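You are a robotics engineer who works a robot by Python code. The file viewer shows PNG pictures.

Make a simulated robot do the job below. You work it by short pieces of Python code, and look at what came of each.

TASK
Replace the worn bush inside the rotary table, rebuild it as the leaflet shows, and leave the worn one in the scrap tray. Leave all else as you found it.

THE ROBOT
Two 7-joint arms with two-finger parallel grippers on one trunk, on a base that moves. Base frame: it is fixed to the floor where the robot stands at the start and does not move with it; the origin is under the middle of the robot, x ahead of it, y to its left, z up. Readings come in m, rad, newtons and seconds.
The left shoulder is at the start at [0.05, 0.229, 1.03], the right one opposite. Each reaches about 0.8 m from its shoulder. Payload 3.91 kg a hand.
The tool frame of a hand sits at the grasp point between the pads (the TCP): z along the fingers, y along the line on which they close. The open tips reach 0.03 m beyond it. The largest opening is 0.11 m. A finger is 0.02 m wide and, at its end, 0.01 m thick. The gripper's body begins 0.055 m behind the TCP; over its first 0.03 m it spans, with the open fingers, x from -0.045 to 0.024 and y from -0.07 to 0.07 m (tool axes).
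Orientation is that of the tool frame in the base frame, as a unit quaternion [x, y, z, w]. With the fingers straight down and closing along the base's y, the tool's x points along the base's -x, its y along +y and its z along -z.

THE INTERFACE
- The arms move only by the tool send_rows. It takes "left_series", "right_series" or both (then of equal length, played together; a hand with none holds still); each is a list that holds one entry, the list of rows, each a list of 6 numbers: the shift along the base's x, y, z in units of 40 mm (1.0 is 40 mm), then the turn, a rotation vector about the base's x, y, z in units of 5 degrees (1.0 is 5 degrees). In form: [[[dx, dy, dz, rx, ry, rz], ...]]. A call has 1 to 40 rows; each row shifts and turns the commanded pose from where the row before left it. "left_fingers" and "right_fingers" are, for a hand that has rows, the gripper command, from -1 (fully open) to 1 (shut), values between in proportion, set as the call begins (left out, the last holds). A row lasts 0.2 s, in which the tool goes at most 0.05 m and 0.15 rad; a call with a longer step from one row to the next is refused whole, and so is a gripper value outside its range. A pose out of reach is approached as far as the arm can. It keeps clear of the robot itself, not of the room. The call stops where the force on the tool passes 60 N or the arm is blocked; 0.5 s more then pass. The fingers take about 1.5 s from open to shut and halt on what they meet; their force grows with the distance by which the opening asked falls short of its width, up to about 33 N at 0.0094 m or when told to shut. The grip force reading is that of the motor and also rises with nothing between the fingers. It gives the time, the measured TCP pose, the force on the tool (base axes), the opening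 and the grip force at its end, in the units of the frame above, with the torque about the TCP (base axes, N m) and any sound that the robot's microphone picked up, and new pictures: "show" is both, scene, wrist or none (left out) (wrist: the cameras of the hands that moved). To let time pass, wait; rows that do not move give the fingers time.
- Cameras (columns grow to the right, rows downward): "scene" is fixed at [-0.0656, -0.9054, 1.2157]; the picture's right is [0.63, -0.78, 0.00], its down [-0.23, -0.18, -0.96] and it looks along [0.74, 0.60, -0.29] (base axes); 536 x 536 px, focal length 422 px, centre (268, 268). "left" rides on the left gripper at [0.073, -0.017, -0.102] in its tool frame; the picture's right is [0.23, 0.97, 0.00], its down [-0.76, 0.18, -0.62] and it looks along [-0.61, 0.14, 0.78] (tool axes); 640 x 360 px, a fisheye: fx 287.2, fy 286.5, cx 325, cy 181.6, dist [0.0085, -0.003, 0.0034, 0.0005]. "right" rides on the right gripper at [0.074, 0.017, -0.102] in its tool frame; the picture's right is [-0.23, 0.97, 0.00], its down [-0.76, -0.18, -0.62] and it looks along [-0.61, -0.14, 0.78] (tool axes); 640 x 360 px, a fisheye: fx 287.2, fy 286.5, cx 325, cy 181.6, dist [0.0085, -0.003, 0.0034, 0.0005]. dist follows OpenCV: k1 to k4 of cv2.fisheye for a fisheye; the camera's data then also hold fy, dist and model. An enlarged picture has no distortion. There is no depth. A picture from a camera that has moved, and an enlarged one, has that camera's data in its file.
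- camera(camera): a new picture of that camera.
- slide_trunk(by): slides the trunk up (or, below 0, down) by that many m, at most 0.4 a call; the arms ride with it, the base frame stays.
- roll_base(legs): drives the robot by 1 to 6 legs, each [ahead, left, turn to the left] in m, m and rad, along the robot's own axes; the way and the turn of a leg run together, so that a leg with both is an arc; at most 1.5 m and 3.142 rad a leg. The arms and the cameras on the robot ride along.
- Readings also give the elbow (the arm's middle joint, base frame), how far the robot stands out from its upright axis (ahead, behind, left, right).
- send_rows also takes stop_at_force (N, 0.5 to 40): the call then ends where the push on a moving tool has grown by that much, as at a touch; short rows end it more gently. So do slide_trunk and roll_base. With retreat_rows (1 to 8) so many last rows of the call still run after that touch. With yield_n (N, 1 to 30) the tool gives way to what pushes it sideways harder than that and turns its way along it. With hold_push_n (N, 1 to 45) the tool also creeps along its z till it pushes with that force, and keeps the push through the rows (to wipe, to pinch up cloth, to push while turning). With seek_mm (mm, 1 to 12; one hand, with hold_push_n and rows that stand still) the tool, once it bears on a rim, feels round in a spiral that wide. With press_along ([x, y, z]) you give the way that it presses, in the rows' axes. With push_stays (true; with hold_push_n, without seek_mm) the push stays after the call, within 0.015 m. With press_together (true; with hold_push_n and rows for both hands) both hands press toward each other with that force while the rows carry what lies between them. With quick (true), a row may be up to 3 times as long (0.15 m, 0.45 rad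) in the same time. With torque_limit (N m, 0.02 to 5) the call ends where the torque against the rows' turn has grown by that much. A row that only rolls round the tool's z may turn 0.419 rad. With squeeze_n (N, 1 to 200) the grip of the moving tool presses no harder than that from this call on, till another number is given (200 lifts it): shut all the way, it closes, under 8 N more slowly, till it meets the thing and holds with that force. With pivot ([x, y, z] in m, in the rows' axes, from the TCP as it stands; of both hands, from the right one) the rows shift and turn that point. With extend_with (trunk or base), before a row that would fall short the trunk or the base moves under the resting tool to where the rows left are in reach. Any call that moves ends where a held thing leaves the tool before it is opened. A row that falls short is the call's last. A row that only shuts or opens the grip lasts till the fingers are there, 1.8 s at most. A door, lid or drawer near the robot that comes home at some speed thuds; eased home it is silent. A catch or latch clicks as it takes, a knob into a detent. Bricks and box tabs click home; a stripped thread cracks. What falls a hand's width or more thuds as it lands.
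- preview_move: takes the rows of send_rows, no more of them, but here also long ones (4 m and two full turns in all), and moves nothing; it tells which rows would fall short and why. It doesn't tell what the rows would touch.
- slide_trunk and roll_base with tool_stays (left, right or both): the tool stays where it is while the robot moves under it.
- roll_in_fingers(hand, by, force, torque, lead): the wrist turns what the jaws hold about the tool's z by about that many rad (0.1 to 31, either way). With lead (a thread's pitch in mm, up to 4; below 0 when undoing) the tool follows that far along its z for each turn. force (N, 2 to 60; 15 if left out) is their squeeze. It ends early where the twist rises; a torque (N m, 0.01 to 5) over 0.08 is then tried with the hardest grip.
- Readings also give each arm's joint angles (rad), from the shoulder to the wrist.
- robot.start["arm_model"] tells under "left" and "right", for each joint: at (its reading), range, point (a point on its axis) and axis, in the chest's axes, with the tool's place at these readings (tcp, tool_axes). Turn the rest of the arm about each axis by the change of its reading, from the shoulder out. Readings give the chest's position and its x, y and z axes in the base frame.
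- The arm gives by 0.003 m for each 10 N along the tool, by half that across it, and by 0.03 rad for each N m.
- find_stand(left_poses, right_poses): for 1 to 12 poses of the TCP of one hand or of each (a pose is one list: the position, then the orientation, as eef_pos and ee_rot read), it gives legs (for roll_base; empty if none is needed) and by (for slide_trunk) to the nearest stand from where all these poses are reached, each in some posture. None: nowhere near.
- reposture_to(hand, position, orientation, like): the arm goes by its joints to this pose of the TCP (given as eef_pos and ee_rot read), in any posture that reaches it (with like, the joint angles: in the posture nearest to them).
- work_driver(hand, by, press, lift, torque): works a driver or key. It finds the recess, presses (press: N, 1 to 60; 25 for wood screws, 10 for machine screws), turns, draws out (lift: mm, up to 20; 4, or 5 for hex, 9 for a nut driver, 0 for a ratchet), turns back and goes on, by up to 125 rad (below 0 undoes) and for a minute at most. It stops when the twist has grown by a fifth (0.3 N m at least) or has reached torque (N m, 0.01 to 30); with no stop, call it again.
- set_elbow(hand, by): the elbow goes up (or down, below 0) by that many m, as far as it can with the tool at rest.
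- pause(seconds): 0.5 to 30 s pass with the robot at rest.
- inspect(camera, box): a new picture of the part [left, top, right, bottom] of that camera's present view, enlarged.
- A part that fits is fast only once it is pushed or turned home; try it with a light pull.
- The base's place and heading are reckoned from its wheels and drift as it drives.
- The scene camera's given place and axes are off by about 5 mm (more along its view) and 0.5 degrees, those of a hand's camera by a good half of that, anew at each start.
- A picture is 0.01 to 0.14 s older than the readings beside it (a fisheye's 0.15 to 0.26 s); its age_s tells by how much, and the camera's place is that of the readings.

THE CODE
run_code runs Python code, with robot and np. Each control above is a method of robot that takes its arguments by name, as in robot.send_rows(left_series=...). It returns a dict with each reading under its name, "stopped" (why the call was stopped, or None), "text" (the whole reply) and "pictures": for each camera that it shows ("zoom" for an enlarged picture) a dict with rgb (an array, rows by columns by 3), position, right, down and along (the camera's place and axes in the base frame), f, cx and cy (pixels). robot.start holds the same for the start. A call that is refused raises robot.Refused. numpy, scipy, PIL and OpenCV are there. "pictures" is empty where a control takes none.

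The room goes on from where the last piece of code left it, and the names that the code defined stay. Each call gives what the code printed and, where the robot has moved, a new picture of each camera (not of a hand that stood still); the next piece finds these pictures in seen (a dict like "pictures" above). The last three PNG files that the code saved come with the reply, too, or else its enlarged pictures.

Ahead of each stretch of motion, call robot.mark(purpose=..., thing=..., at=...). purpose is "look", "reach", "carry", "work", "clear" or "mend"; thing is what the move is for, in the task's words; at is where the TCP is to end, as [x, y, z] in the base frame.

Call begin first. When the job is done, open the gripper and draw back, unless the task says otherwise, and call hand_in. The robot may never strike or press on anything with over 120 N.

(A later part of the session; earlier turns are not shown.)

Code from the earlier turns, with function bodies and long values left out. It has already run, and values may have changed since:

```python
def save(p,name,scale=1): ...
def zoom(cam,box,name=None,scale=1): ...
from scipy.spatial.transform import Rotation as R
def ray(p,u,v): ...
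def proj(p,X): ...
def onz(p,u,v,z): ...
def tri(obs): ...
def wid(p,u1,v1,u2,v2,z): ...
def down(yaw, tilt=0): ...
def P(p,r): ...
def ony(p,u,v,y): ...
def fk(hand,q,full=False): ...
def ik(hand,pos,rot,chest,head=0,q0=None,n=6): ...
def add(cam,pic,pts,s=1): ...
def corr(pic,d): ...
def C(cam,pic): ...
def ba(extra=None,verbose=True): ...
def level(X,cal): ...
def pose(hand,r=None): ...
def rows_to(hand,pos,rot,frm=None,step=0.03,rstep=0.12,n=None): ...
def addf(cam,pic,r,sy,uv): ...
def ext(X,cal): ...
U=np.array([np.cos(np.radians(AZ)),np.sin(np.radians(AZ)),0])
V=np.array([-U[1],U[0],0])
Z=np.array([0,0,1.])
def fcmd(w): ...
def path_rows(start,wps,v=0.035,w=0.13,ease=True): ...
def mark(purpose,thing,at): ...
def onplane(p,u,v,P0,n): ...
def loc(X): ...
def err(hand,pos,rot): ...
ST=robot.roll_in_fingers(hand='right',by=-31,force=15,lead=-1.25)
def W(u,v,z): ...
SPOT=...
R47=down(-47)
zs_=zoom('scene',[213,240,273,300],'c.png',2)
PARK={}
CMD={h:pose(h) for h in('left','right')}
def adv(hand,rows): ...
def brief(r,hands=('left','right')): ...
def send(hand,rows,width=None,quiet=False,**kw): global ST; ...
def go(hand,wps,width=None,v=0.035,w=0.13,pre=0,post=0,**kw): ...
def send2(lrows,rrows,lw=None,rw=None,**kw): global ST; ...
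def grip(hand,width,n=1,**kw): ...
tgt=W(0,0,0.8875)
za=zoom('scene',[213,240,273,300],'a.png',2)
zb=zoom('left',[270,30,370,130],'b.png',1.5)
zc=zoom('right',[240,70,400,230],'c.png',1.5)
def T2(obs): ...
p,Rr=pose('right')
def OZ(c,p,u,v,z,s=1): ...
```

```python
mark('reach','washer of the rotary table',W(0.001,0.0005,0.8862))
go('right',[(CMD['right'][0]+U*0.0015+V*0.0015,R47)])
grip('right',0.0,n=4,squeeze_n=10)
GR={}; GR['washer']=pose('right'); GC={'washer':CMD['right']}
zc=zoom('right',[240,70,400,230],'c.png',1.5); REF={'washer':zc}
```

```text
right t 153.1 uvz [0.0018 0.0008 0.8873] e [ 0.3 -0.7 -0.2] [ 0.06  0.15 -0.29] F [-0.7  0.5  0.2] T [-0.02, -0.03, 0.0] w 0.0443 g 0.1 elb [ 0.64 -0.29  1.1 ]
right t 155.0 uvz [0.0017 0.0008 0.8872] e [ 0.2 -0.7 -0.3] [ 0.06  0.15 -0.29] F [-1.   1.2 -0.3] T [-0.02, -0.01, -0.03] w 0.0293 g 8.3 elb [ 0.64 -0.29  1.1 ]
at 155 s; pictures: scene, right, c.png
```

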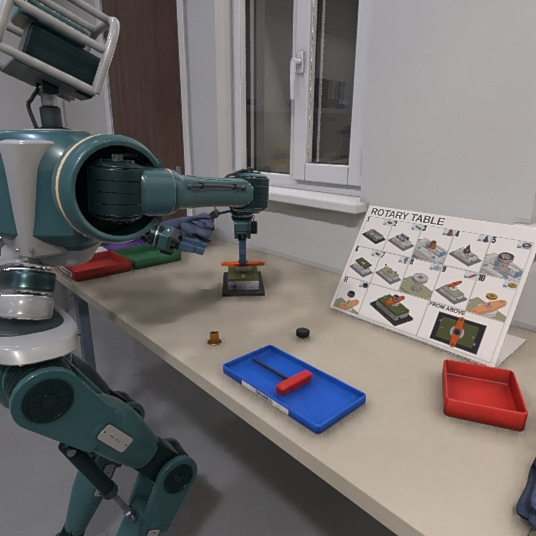

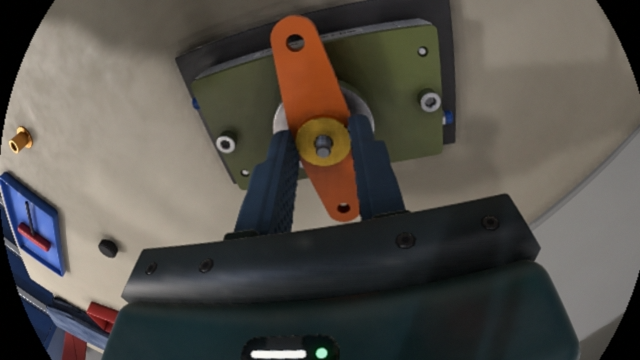

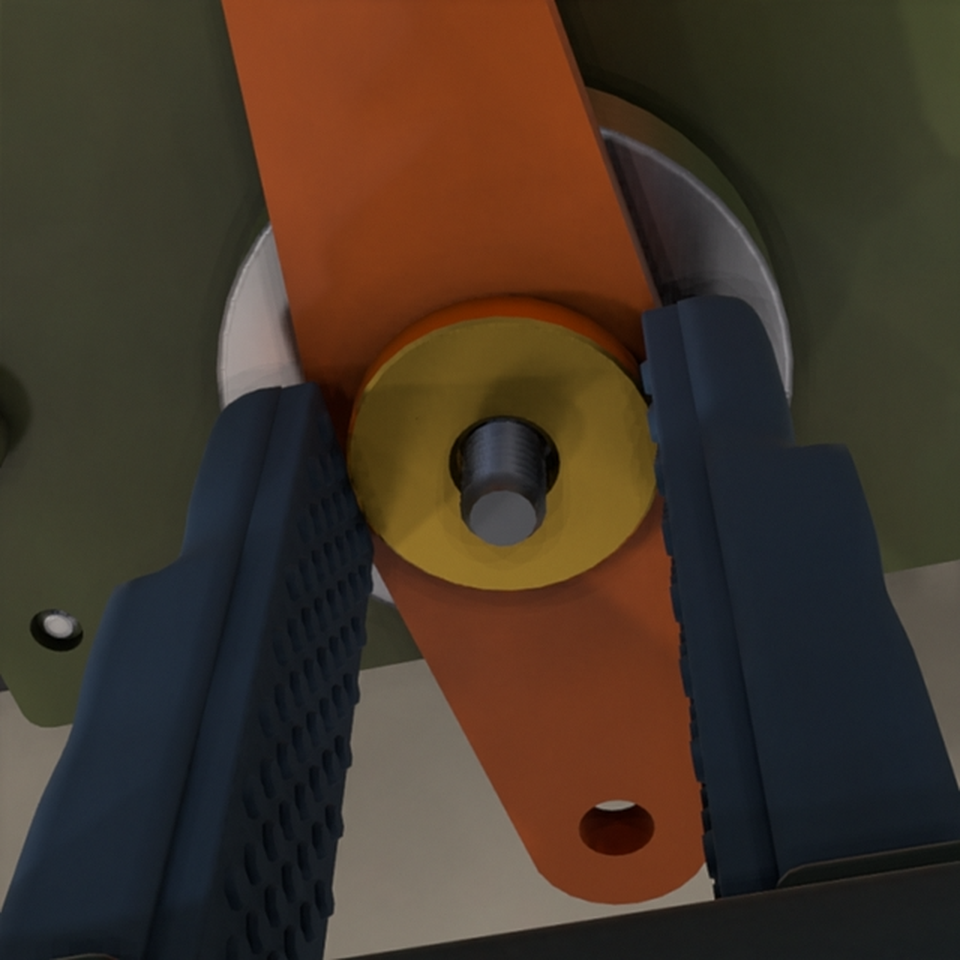

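```python
def touch(hand,dist=0.016,f=3,step=0.002,**kw):
    n=int(np.ceil(dist/step)); return send(hand,[[0,0,-step/0.04,0,0,0]]*n,stop_at_force=f,**kw)
tgt=W(*SPOT['washer'],0.821)
mark('carry','washer of the rotary table',W(*SPOT['washer'],0.813))
p0=CMD['right'][0]
go('right',[(p0+Z*0.02,R47)],v=0.01)
print(ST['right_width'])
if ST['right_width']>0.027 and not ST['stopped']:
    go('right',[(W(-0.04,-0.007,0.915),R47),(W(*SPOT['washer'],0.85),R47),(tgt,R47)],v=0.03)
    touch('right',0.014)
zc=zoom('right',[240,70,400,230],'c.png',1.5)
zs_=zoom('scene',[213,240,273,300],'a.png',2)
zb=zoom('left',[270,30,370,130],'b.png',1.5)
```

```text
right t 156.3 uvz [0.0007 0.0006 0.9063] e [-0.8 -0.9 -1.2] [-0.05  0.11 -0.29] F [-0.8  0.2 -0.3] T [0.01, 0.01, -0.01] w 0.0293 g 7.5 elb [ 0.64 -0.29  1.11]
0.0293
right t 159.7 uvz [-0.3405 -0.0597  0.8168] e [-0.5  0.3 -4.2] [ 0.15 -0.06 -0.03] F [ 0.1 -0.1 -0.3] T [-0.04, 0.0, 0.01] w 0.0293 g 8.0 elb [ 0.44 -0.56  1.1 ]
right t 161.3 uvz [-0.3404 -0.0594  0.8121] e [0. 0. 0.] [0. 0. 0.] F [-0.1 -0.  -1.2] T [0.02, -0.03, 0.02] w 0.0293 g 7.9 elb [ 0.44 -0.56  1.09]
  >> ["stopped in row 6 (right hand): the force on the tool changed by as much as was asked; the commanded pose now lies on the row's line, as far along as the tool got"]
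at 161 s; pictures: scene, right, c.png, a.png, b.png
```

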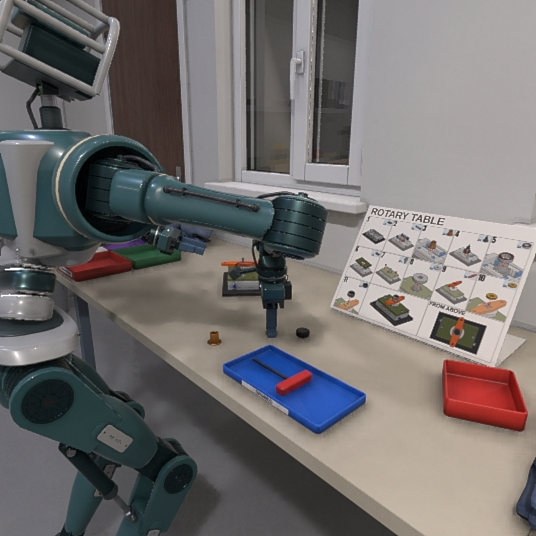

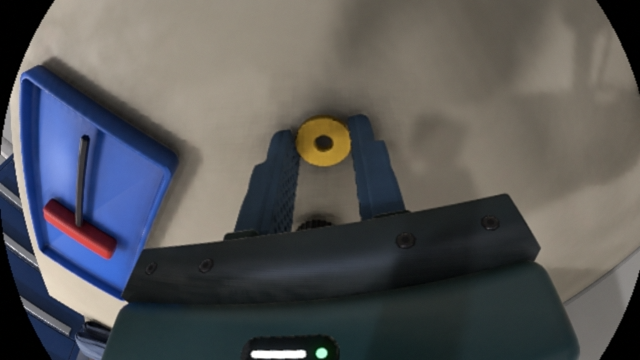

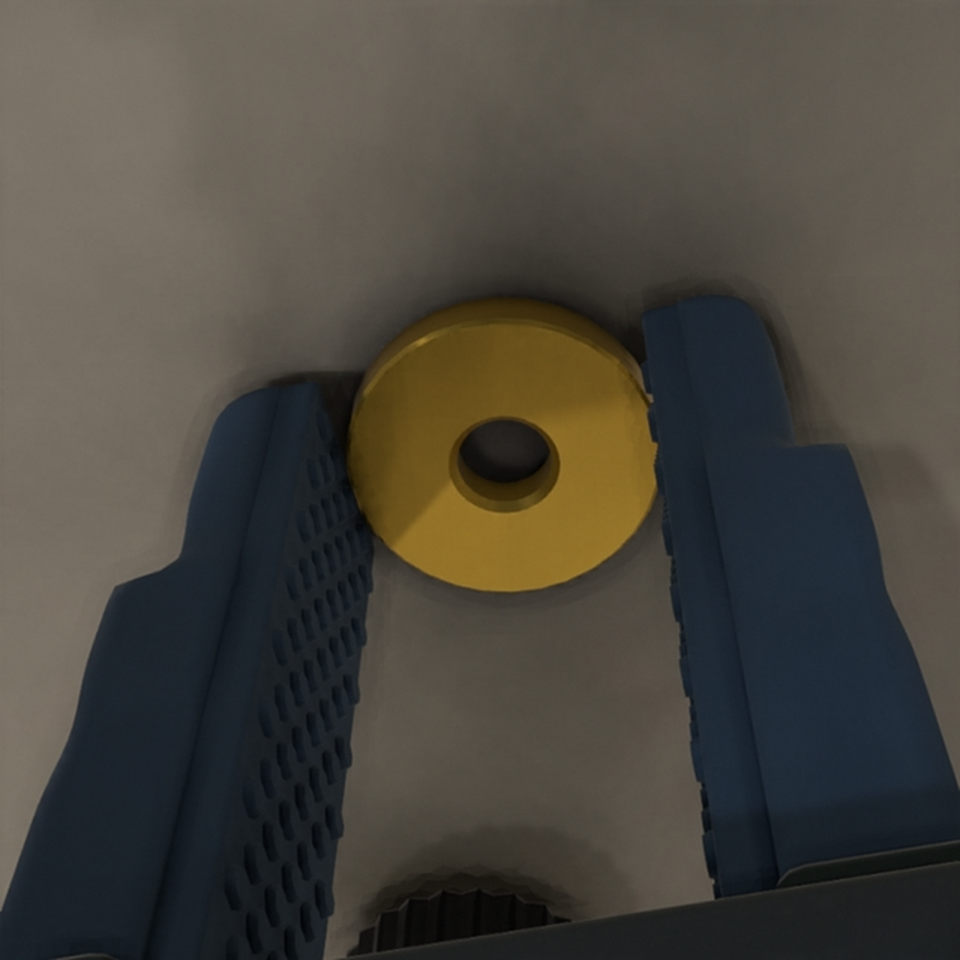

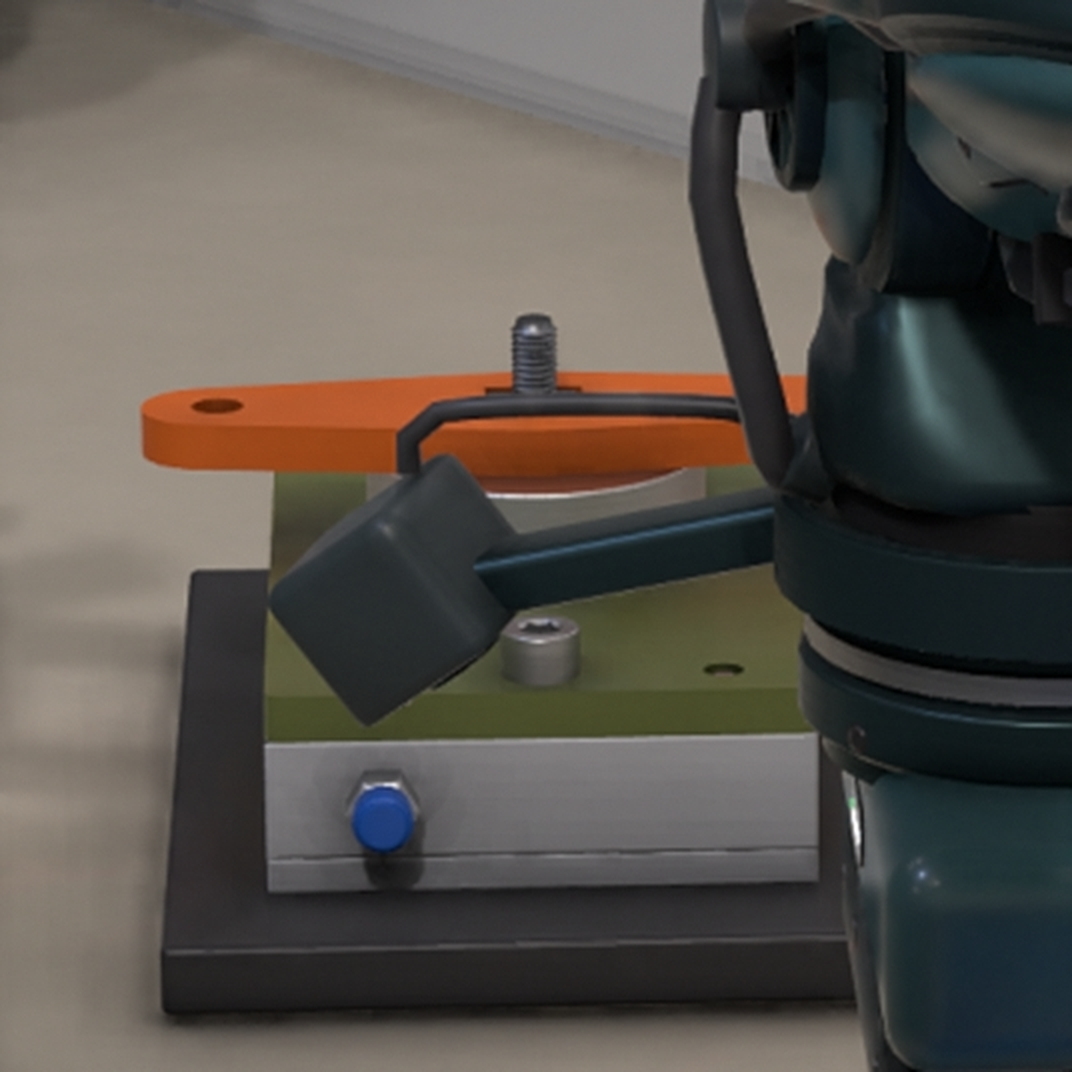

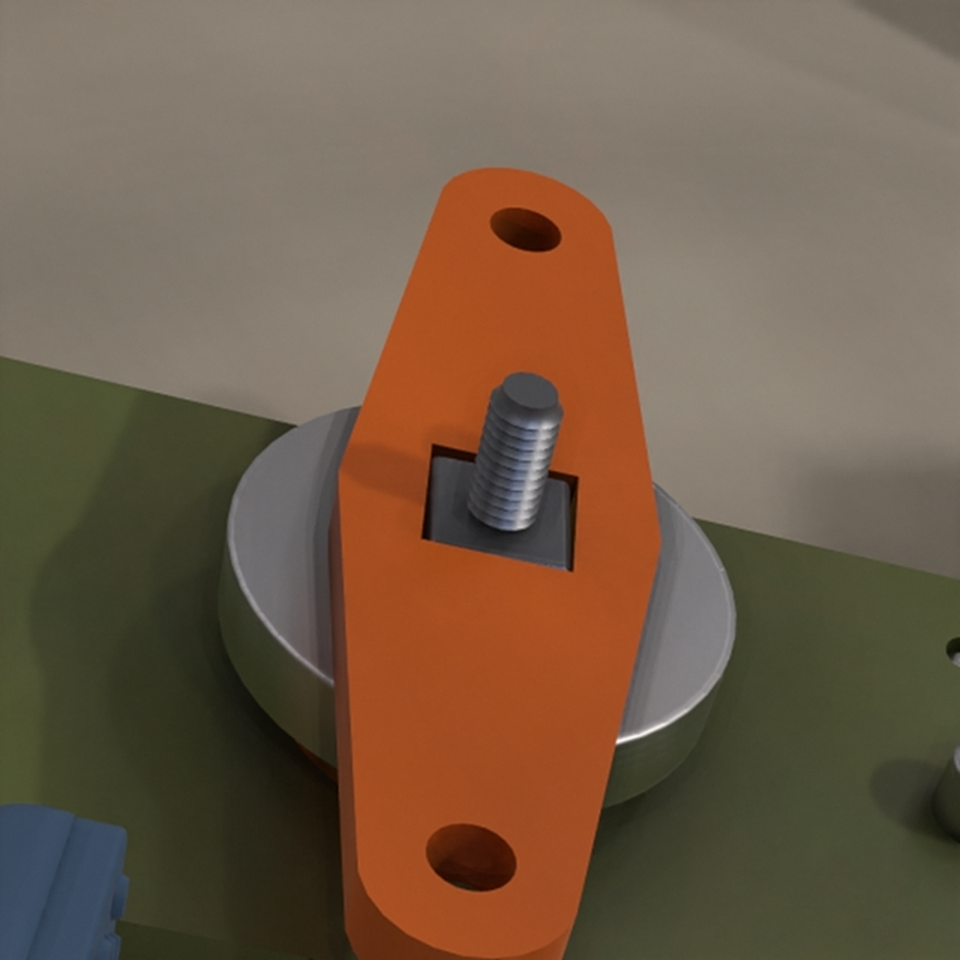

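```python
PARK['washer']=pose('right')
zkey2=zoom('right',[30,120,150,270])
mark('clear','washer of the rotary table',W(*SPOT['washer'],0.85))
grip('right',0.046)
tgt=W(0.0012,0.001,0.8795)
mark('reach','orange arm of the rotary table',tgt)
go('right',[(W(*SPOT['washer'],0.855),R47),(W(-0.06,-0.01,0.92),R47),(tgt+Z*0.03,R47),(tgt+Z*0.008,R47)],v=0.03,quiet=True)
go('right',[(tgt,R47)],v=0.004)
za=zoom('scene',[213,240,273,300],'a.png',2)
zc=zoom('right',[240,70,400,230],'c.png',1.5)
```

```text
right t 161.9 uvz [-0.3404 -0.0595  0.812 ] e [-0.1 -0.1 -0.1] [0. 0. 0.] F [-0.8 -0.1 -0.5] T [0.0, 0.02, 0.03] w 0.0463 g 0.1 elb [ 0.44 -0.56  1.09]
right t 166.9 uvz [0.0014 0.0001 0.879 ] e [ 0.2 -0.9 -0.5] [ 0.06  0.15 -0.29] F [-0.1  0.9 -0.5] T [0.01, -0.05, -0.01] w 0.0463 g 0.1 elb [ 0.64 -0.29  1.1 ]
at 167 s; pictures: scene, right, a.png, c.png
```

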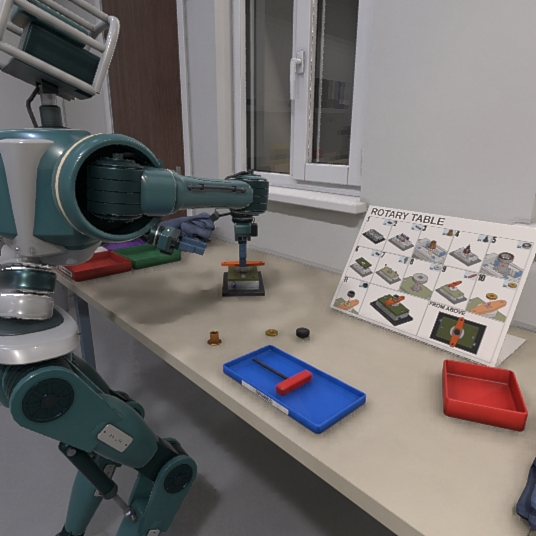

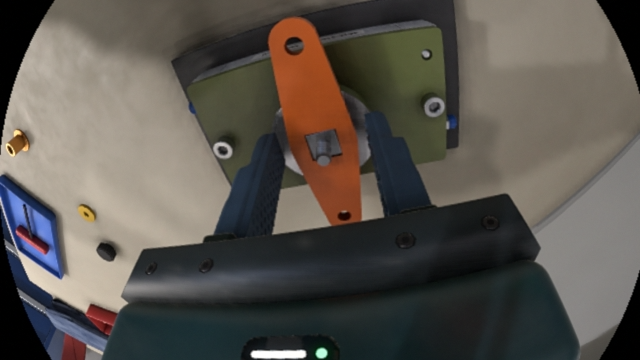

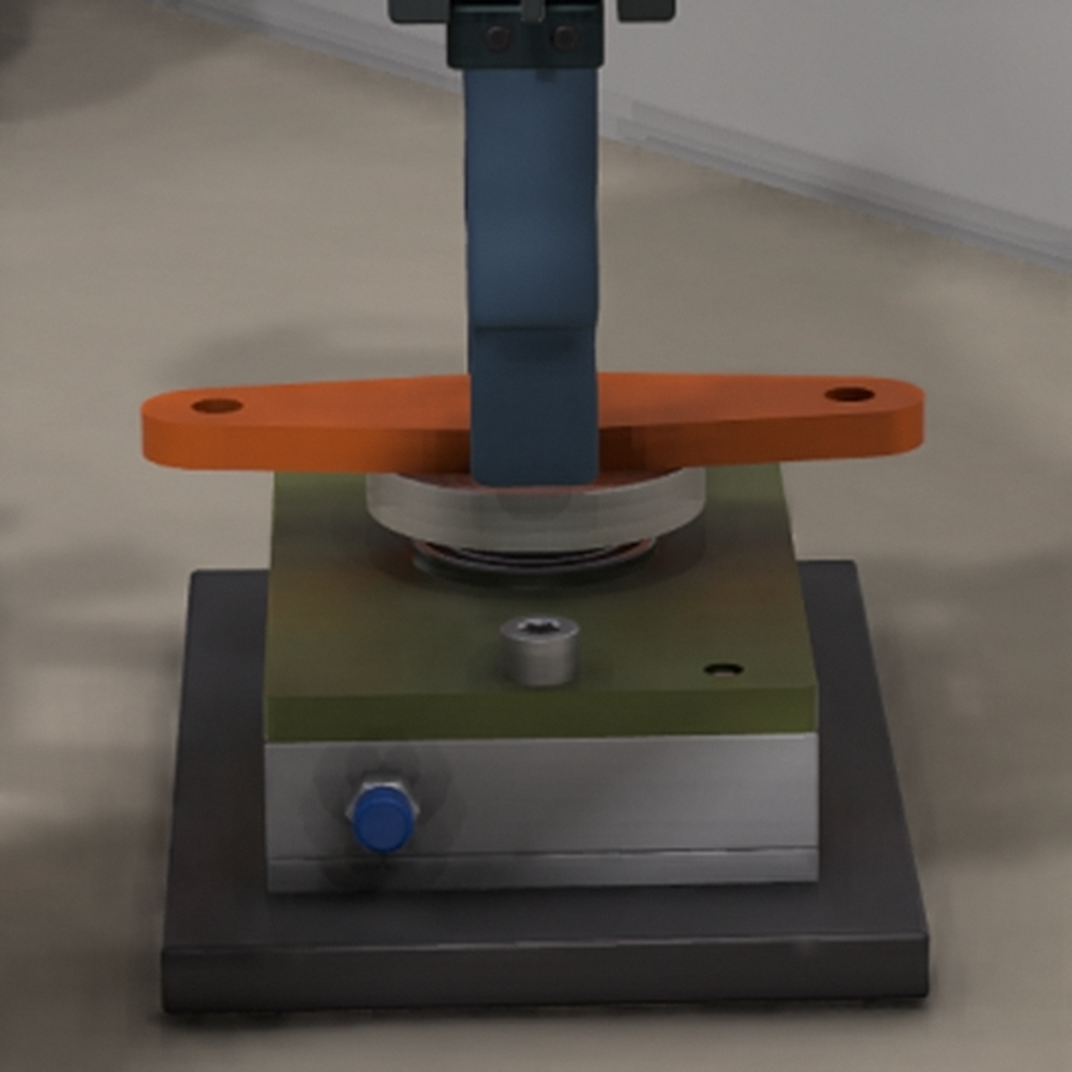

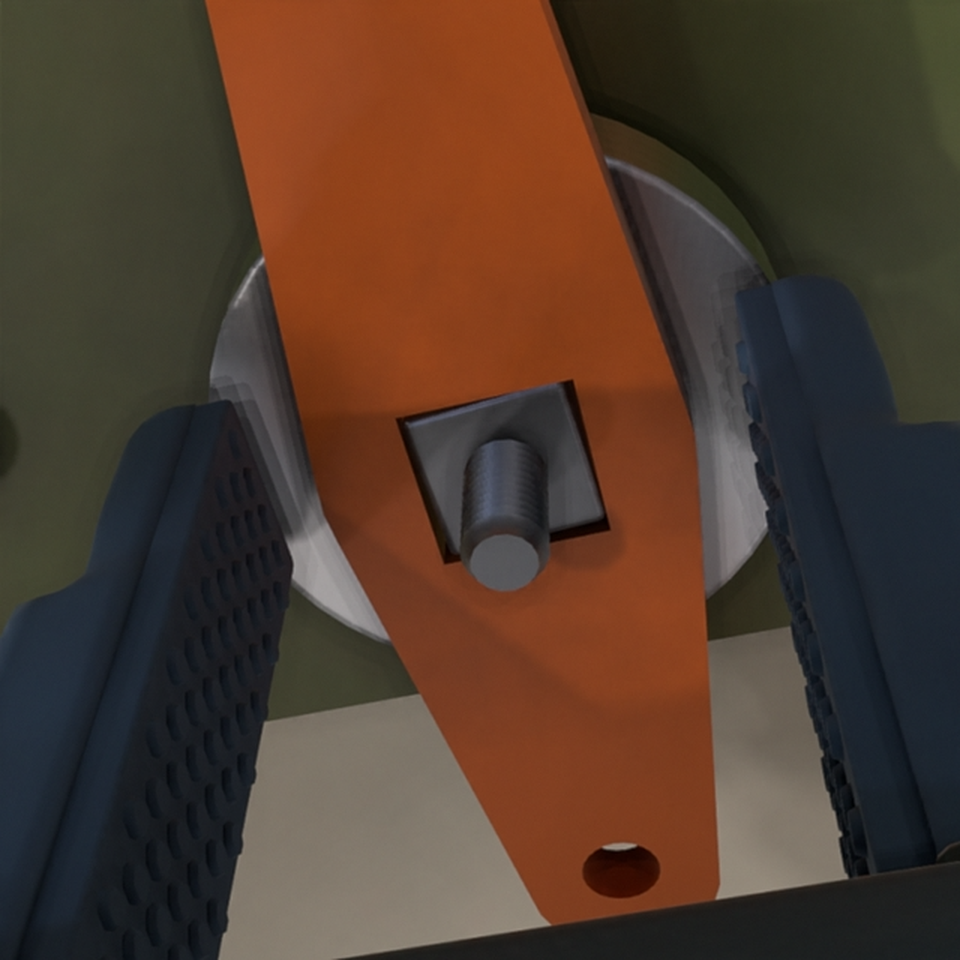

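```python
REF['arm_open']=zc
grip('right',0.0,n=4,squeeze_n=15)
GR['arm']=pose('right'); GC['arm']=CMD['right']
REF['arm']=zoom('right',[240,70,400,230])
mark('carry','orange arm of the rotary table',W(*SPOT['arm'],0.813))
p0=CMD['right'][0]
go('right',[(p0+Z*0.012,R47)],v=0.004,stop_at_force=15)
if not ST['stopped']: go('right',[(p0+Z*0.032,R47)],v=0.015)
zc=zoom('right',[240,70,400,230],'c.png',1.5)
zs_=zoom('scene',[213,240,273,300],'a.png',2)
zb=zoom('left',[260,10,380,130],'b.png',1.5)
```

```text
right t 168.7 uvz [0.0014 0.0001 0.8789] e [ 0.2 -0.9 -0.6] [0.21 0.09 0.23] F [-0.3  0.6  0.2] T [-0.03, -0.03, -0.01] w 0.0348 g 16.3 elb [ 0.64 -0.29  1.1 ]
right t 170.3 uvz [0.0013 0.0008 0.8911] e [ 0.1 -0.2 -0.4] [0.21 0.09 0.23] F [ 0.1  0.6 -1.1] T [0.02, 0.04, 0.01] w 0.0348 g 15.9 elb [ 0.64 -0.29  1.11]
right t 171.3 uvz [0.0011 0.0009 0.9119] e [-0.1 -0.1  0.4] [0.21 0.09 0.23] F [-0.4  0.2 -1.6] T [0.03, 0.01, 0.0] w 0.0348 g 16.0 elb [ 0.64 -0.29  1.11]
at 171 s; pictures: scene, right, c.png, a.png, b.png
```

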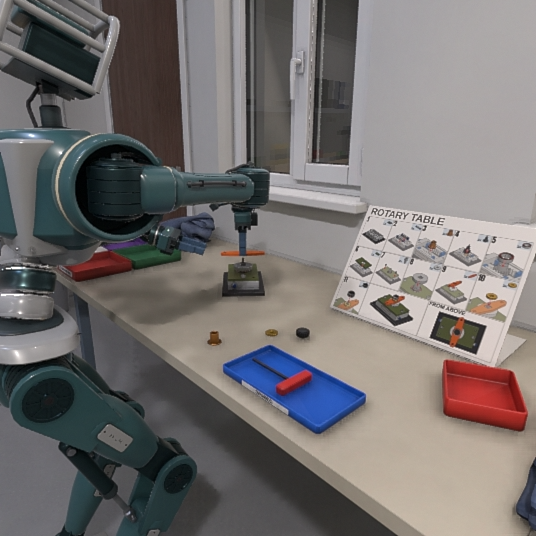

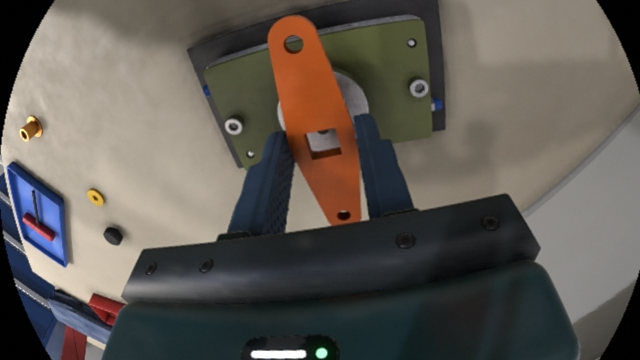

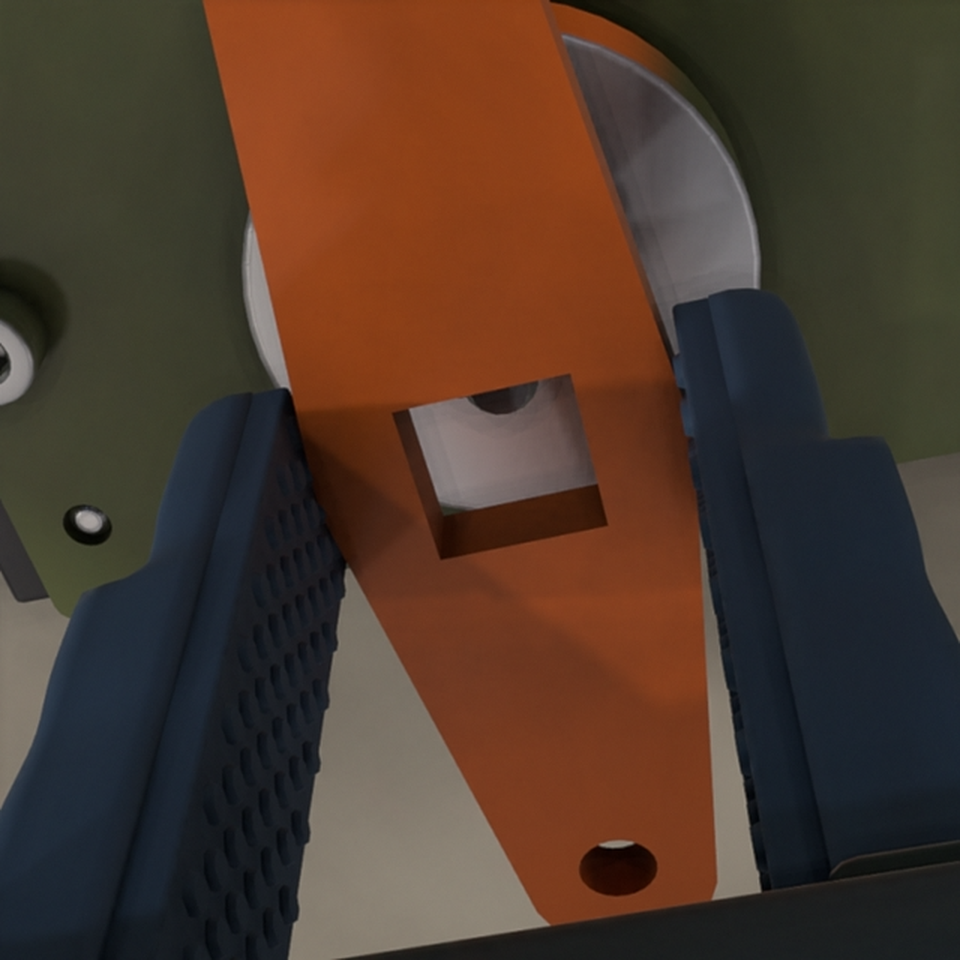

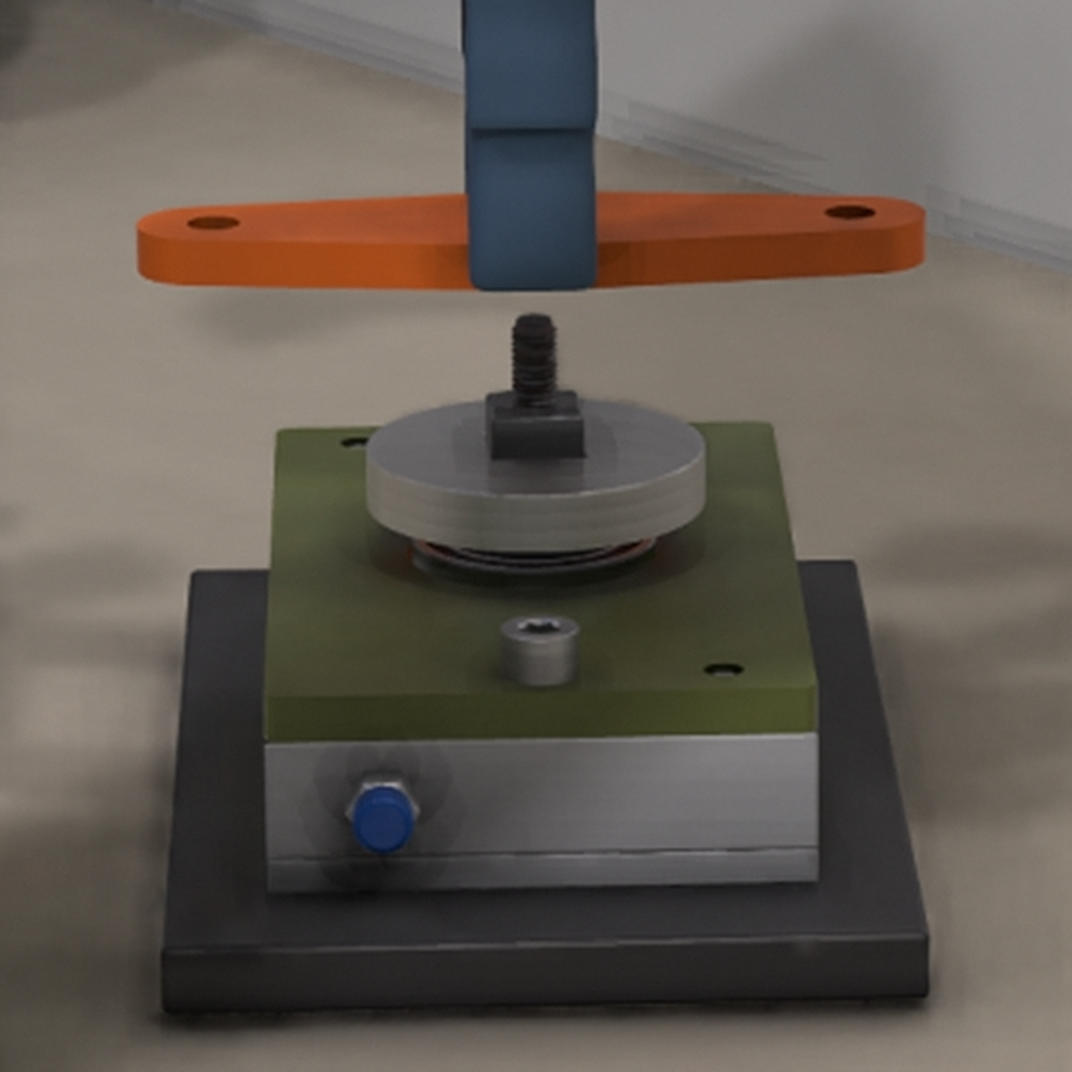

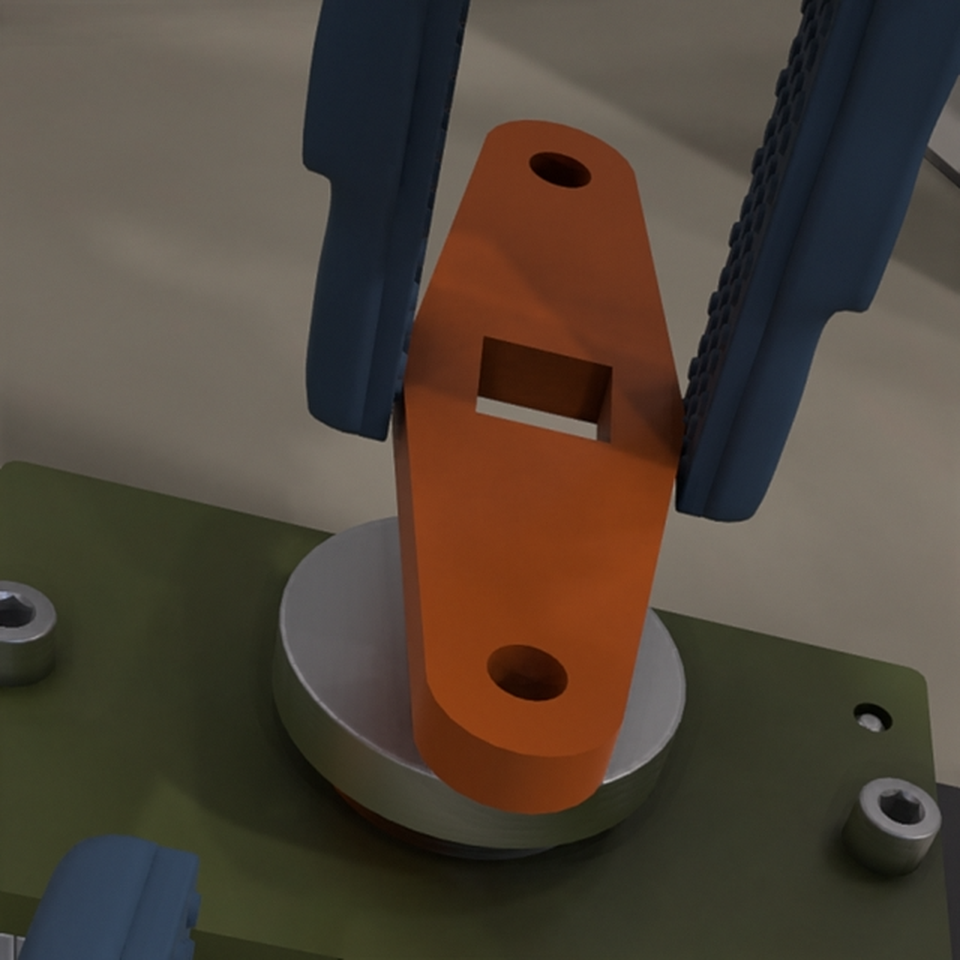

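```python
REF['arm_up']=(zc,zs_,zb,pose('right'))
go('right',[(W(-0.05,0.006,0.915),R47),(W(*SPOT['arm'],0.855),R47),(W(*SPOT['arm'],0.823),R47)],v=0.03)
touch('right',0.016)
PARK['arm']=pose('right'); REF['arm_park']=zoom('right',[240,70,400,230],'b.png')
mark('clear','orange arm of the rotary table',W(*SPOT['arm'],0.85))
grip('right',0.072)
tgt=W(0.0012,0.001,0.8685)
mark('reach','disc of the rotary table',tgt)
go('right',[(W(*SPOT['arm'],0.86),R47),(W(-0.08,0.008,0.915),R47),(tgt+Z*0.042,R47),(tgt+Z*0.008,R47)],v=0.03,quiet=True)
go('right',[(tgt,R47)],v=0.004)
za=zoom('scene',[213,240,273,300],'a.png',2)
zc=zoom('right',[240,70,400,230],'c.png',1.5)
```

```text
right t 174.3 uvz [-0.2718  0.0295  0.8225] e [-1.8 -0.5 -0.5] [0.21 0.09 0.23] F [-0.2  0.3 -0.5] T [0.02, -0.01, -0.01] w 0.0348 g 16.1 elb [ 0.52 -0.51  1.08]
right t 176.3 uvz [-0.2686  0.0295  0.8126] e [0. 0. 0.] [0. 0. 0.] F [-0.2  0.4  1. ] T [0.01, -0.03, -0.01] w 0.0348 g 16.1 elb [ 0.52 -0.51  1.07]
  >> ["stopped in row 8 (right hand): the force on the tool changed by as much as was asked; the commanded pose now lies on the row's line, as far along as the tool got"]
right t 177.3 uvz [-0.2701  0.031   0.8131] e [-1.5  1.4  0.5] [-0. -0.  0.] F [-0.3 -0.4  0.9] T [-0.03, 0.01, -0.01] w 0.0719 g 0.0 elb [ 0.52 -0.51  1.07]
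right t 182.1 uvz [-0.0007  0.0029  0.8677] e [-1.9  1.9 -0.8] [-0.06 -0.15 -0.29] F [ 0.1  0.1 -0.1] T [0.02, 0.01, -0.01] w 0.0719 g 0.0 elb [ 0.64 -0.29  1.09]
at 182 s; pictures: scene, right, b.png, a.png, c.png
```

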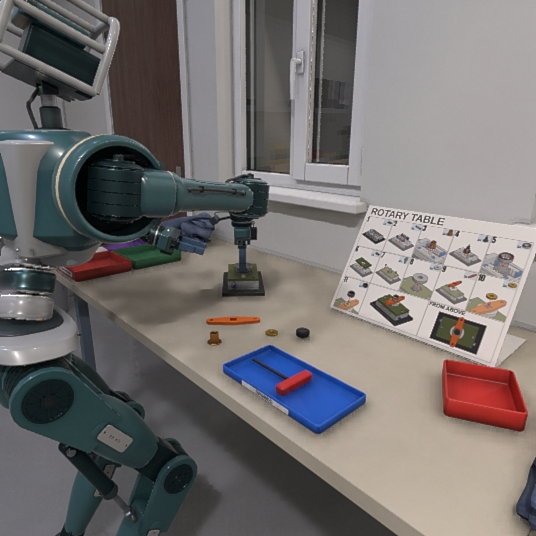

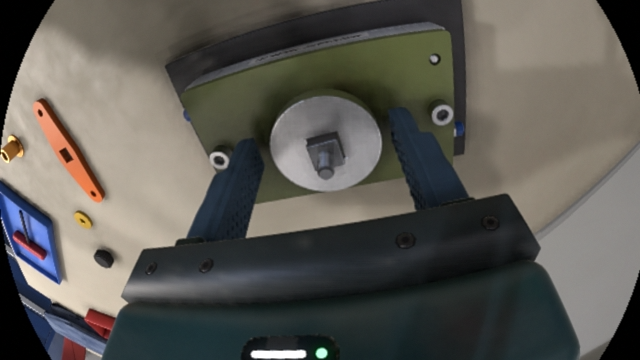

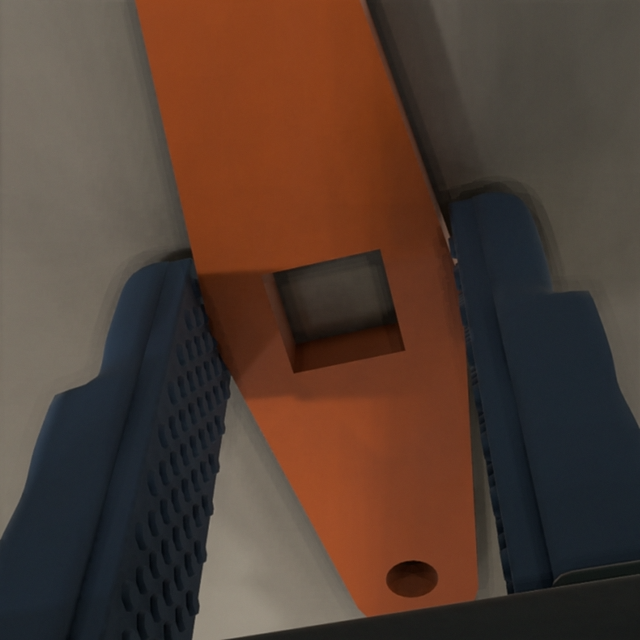

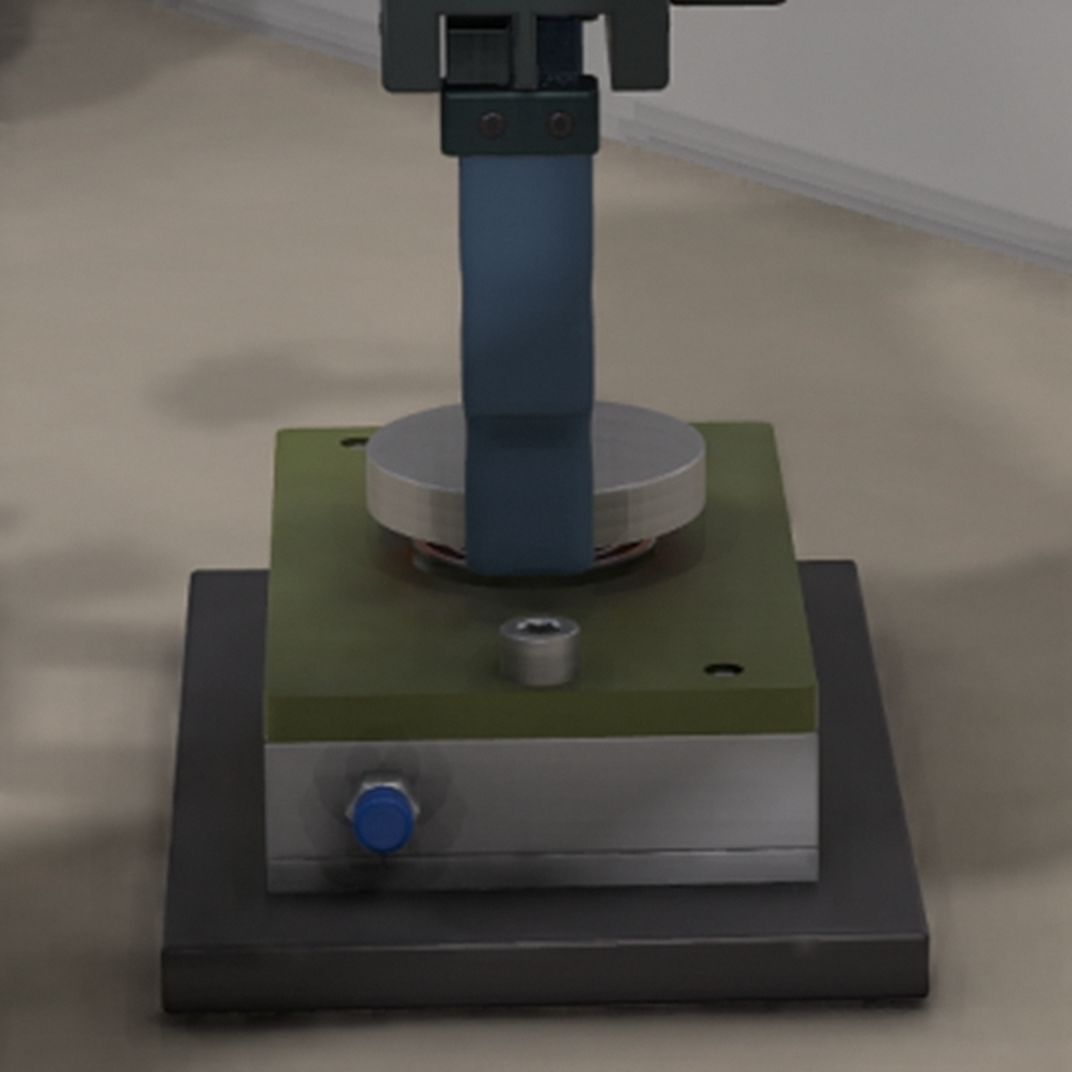

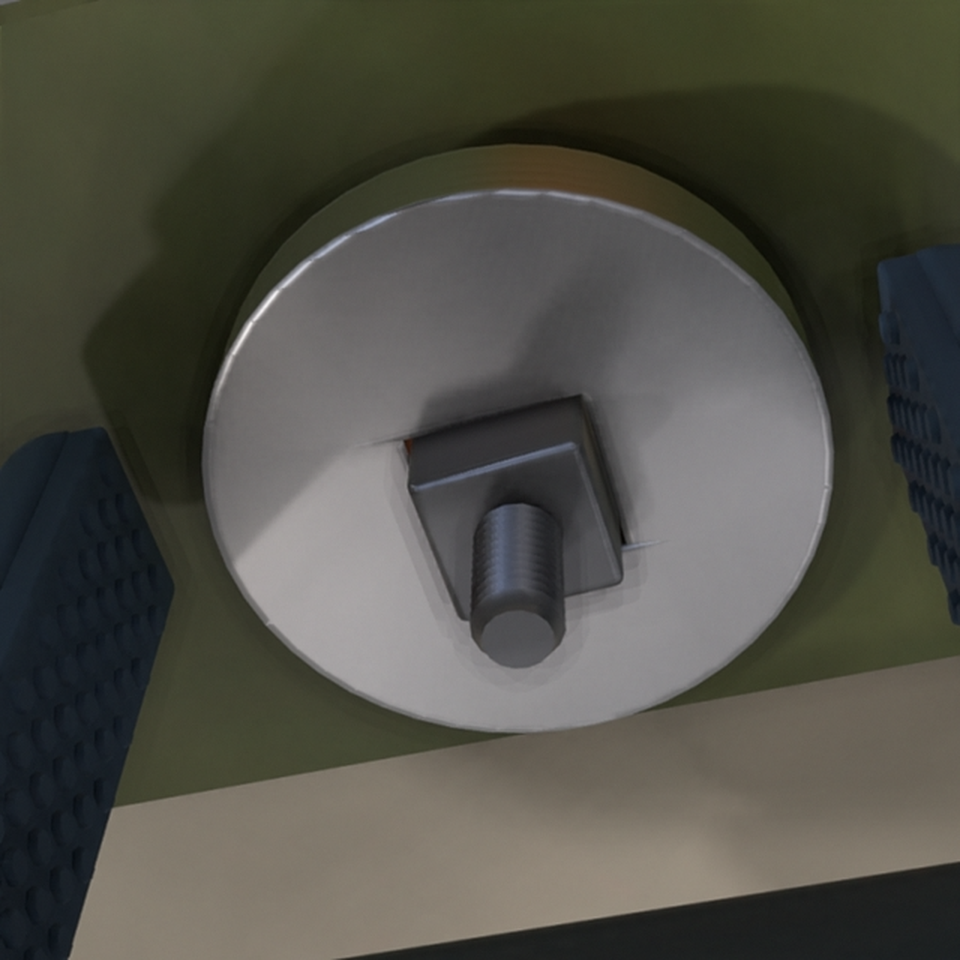

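```python
def sync(hand):
    CMD[hand]=(pose(hand)[0],CMD[hand][1])
def touch(hand,dist=0.016,f=3,step=0.002,**kw):
    n=int(np.ceil(dist/step)); c0=CMD[hand]
    send(hand,[[0,0,-step/0.04,0,0,0]]*n,stop_at_force=f,quiet=True,**kw)
    if ST['stopped']: CMD[hand]=(np.r_[c0[0][:2],pose(hand)[0][2]],c0[1])
    brief(ST,(hand,)); return ST
sync('right')
go('right',[(W(0.0012,0.0005,0.8688),R47)])
grip('right',0.0,n=4,squeeze_n=15)
GR['disc']=pose('right'); GC['disc']=CMD['right']
REF['disc']=zoom('right',[240,70,400,230],'c.png',1.5)
mark('carry','disc of the rotary table',W(*SPOT['disc'],0.813))
p0=CMD['right'][0]
go('right',[(p0+Z*0.02,R47)],v=0.005,stop_at_force=15)
if not ST['stopped']: go('right',[(p0+Z*0.043,R47)],v=0.015)
zs_=zoom('scene',[213,240,273,300],'a.png',2)
zb=zoom('left',[260,10,380,130],'b.png',1.5)
```

```text
right t 182.6 uvz [ 0.0015 -0.0007  0.87  ] e [ 0.3 -1.2  1.2] [ 0.05 -0.11 -0.39] F [-0.4  0.1  0.2] T [0.02, -0.04, 0.0] w 0.0719 g 0.1 elb [ 0.64 -0.29  1.09]
right t 184.4 uvz [ 0.0013 -0.0011  0.8702] e [ 0.1 -1.6  1.4] [ 0.2  -0.16 -0.29] F [-0.6 -0.4  0. ] T [0.03, -0.02, 0.02] w 0.0576 g 12.6 elb [ 0.64 -0.29  1.09]
right t 186.0 uvz [ 0.0007 -0.0008  0.8882] e [-0.5 -1.3 -0.6] [ 0.2  -0.16 -0.29] F [-0.6 -0.5 -1.7] T [-0.04, 0.04, 0.02] w 0.0576 g 12.7 elb [ 0.64 -0.29  1.1 ]
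right t 187.3 uvz [0.0013 0.0004 0.9113] e [ 0.1 -0.1 -0.5] [ 0.2  -0.16 -0.29] F [-1.  -0.8 -2.5] T [0.0, -0.02, 0.02] w 0.0576 g 12.7 elb [ 0.64 -0.3   1.11]
at 187 s; pictures: scene, right, c.png, a.png, b.png
```

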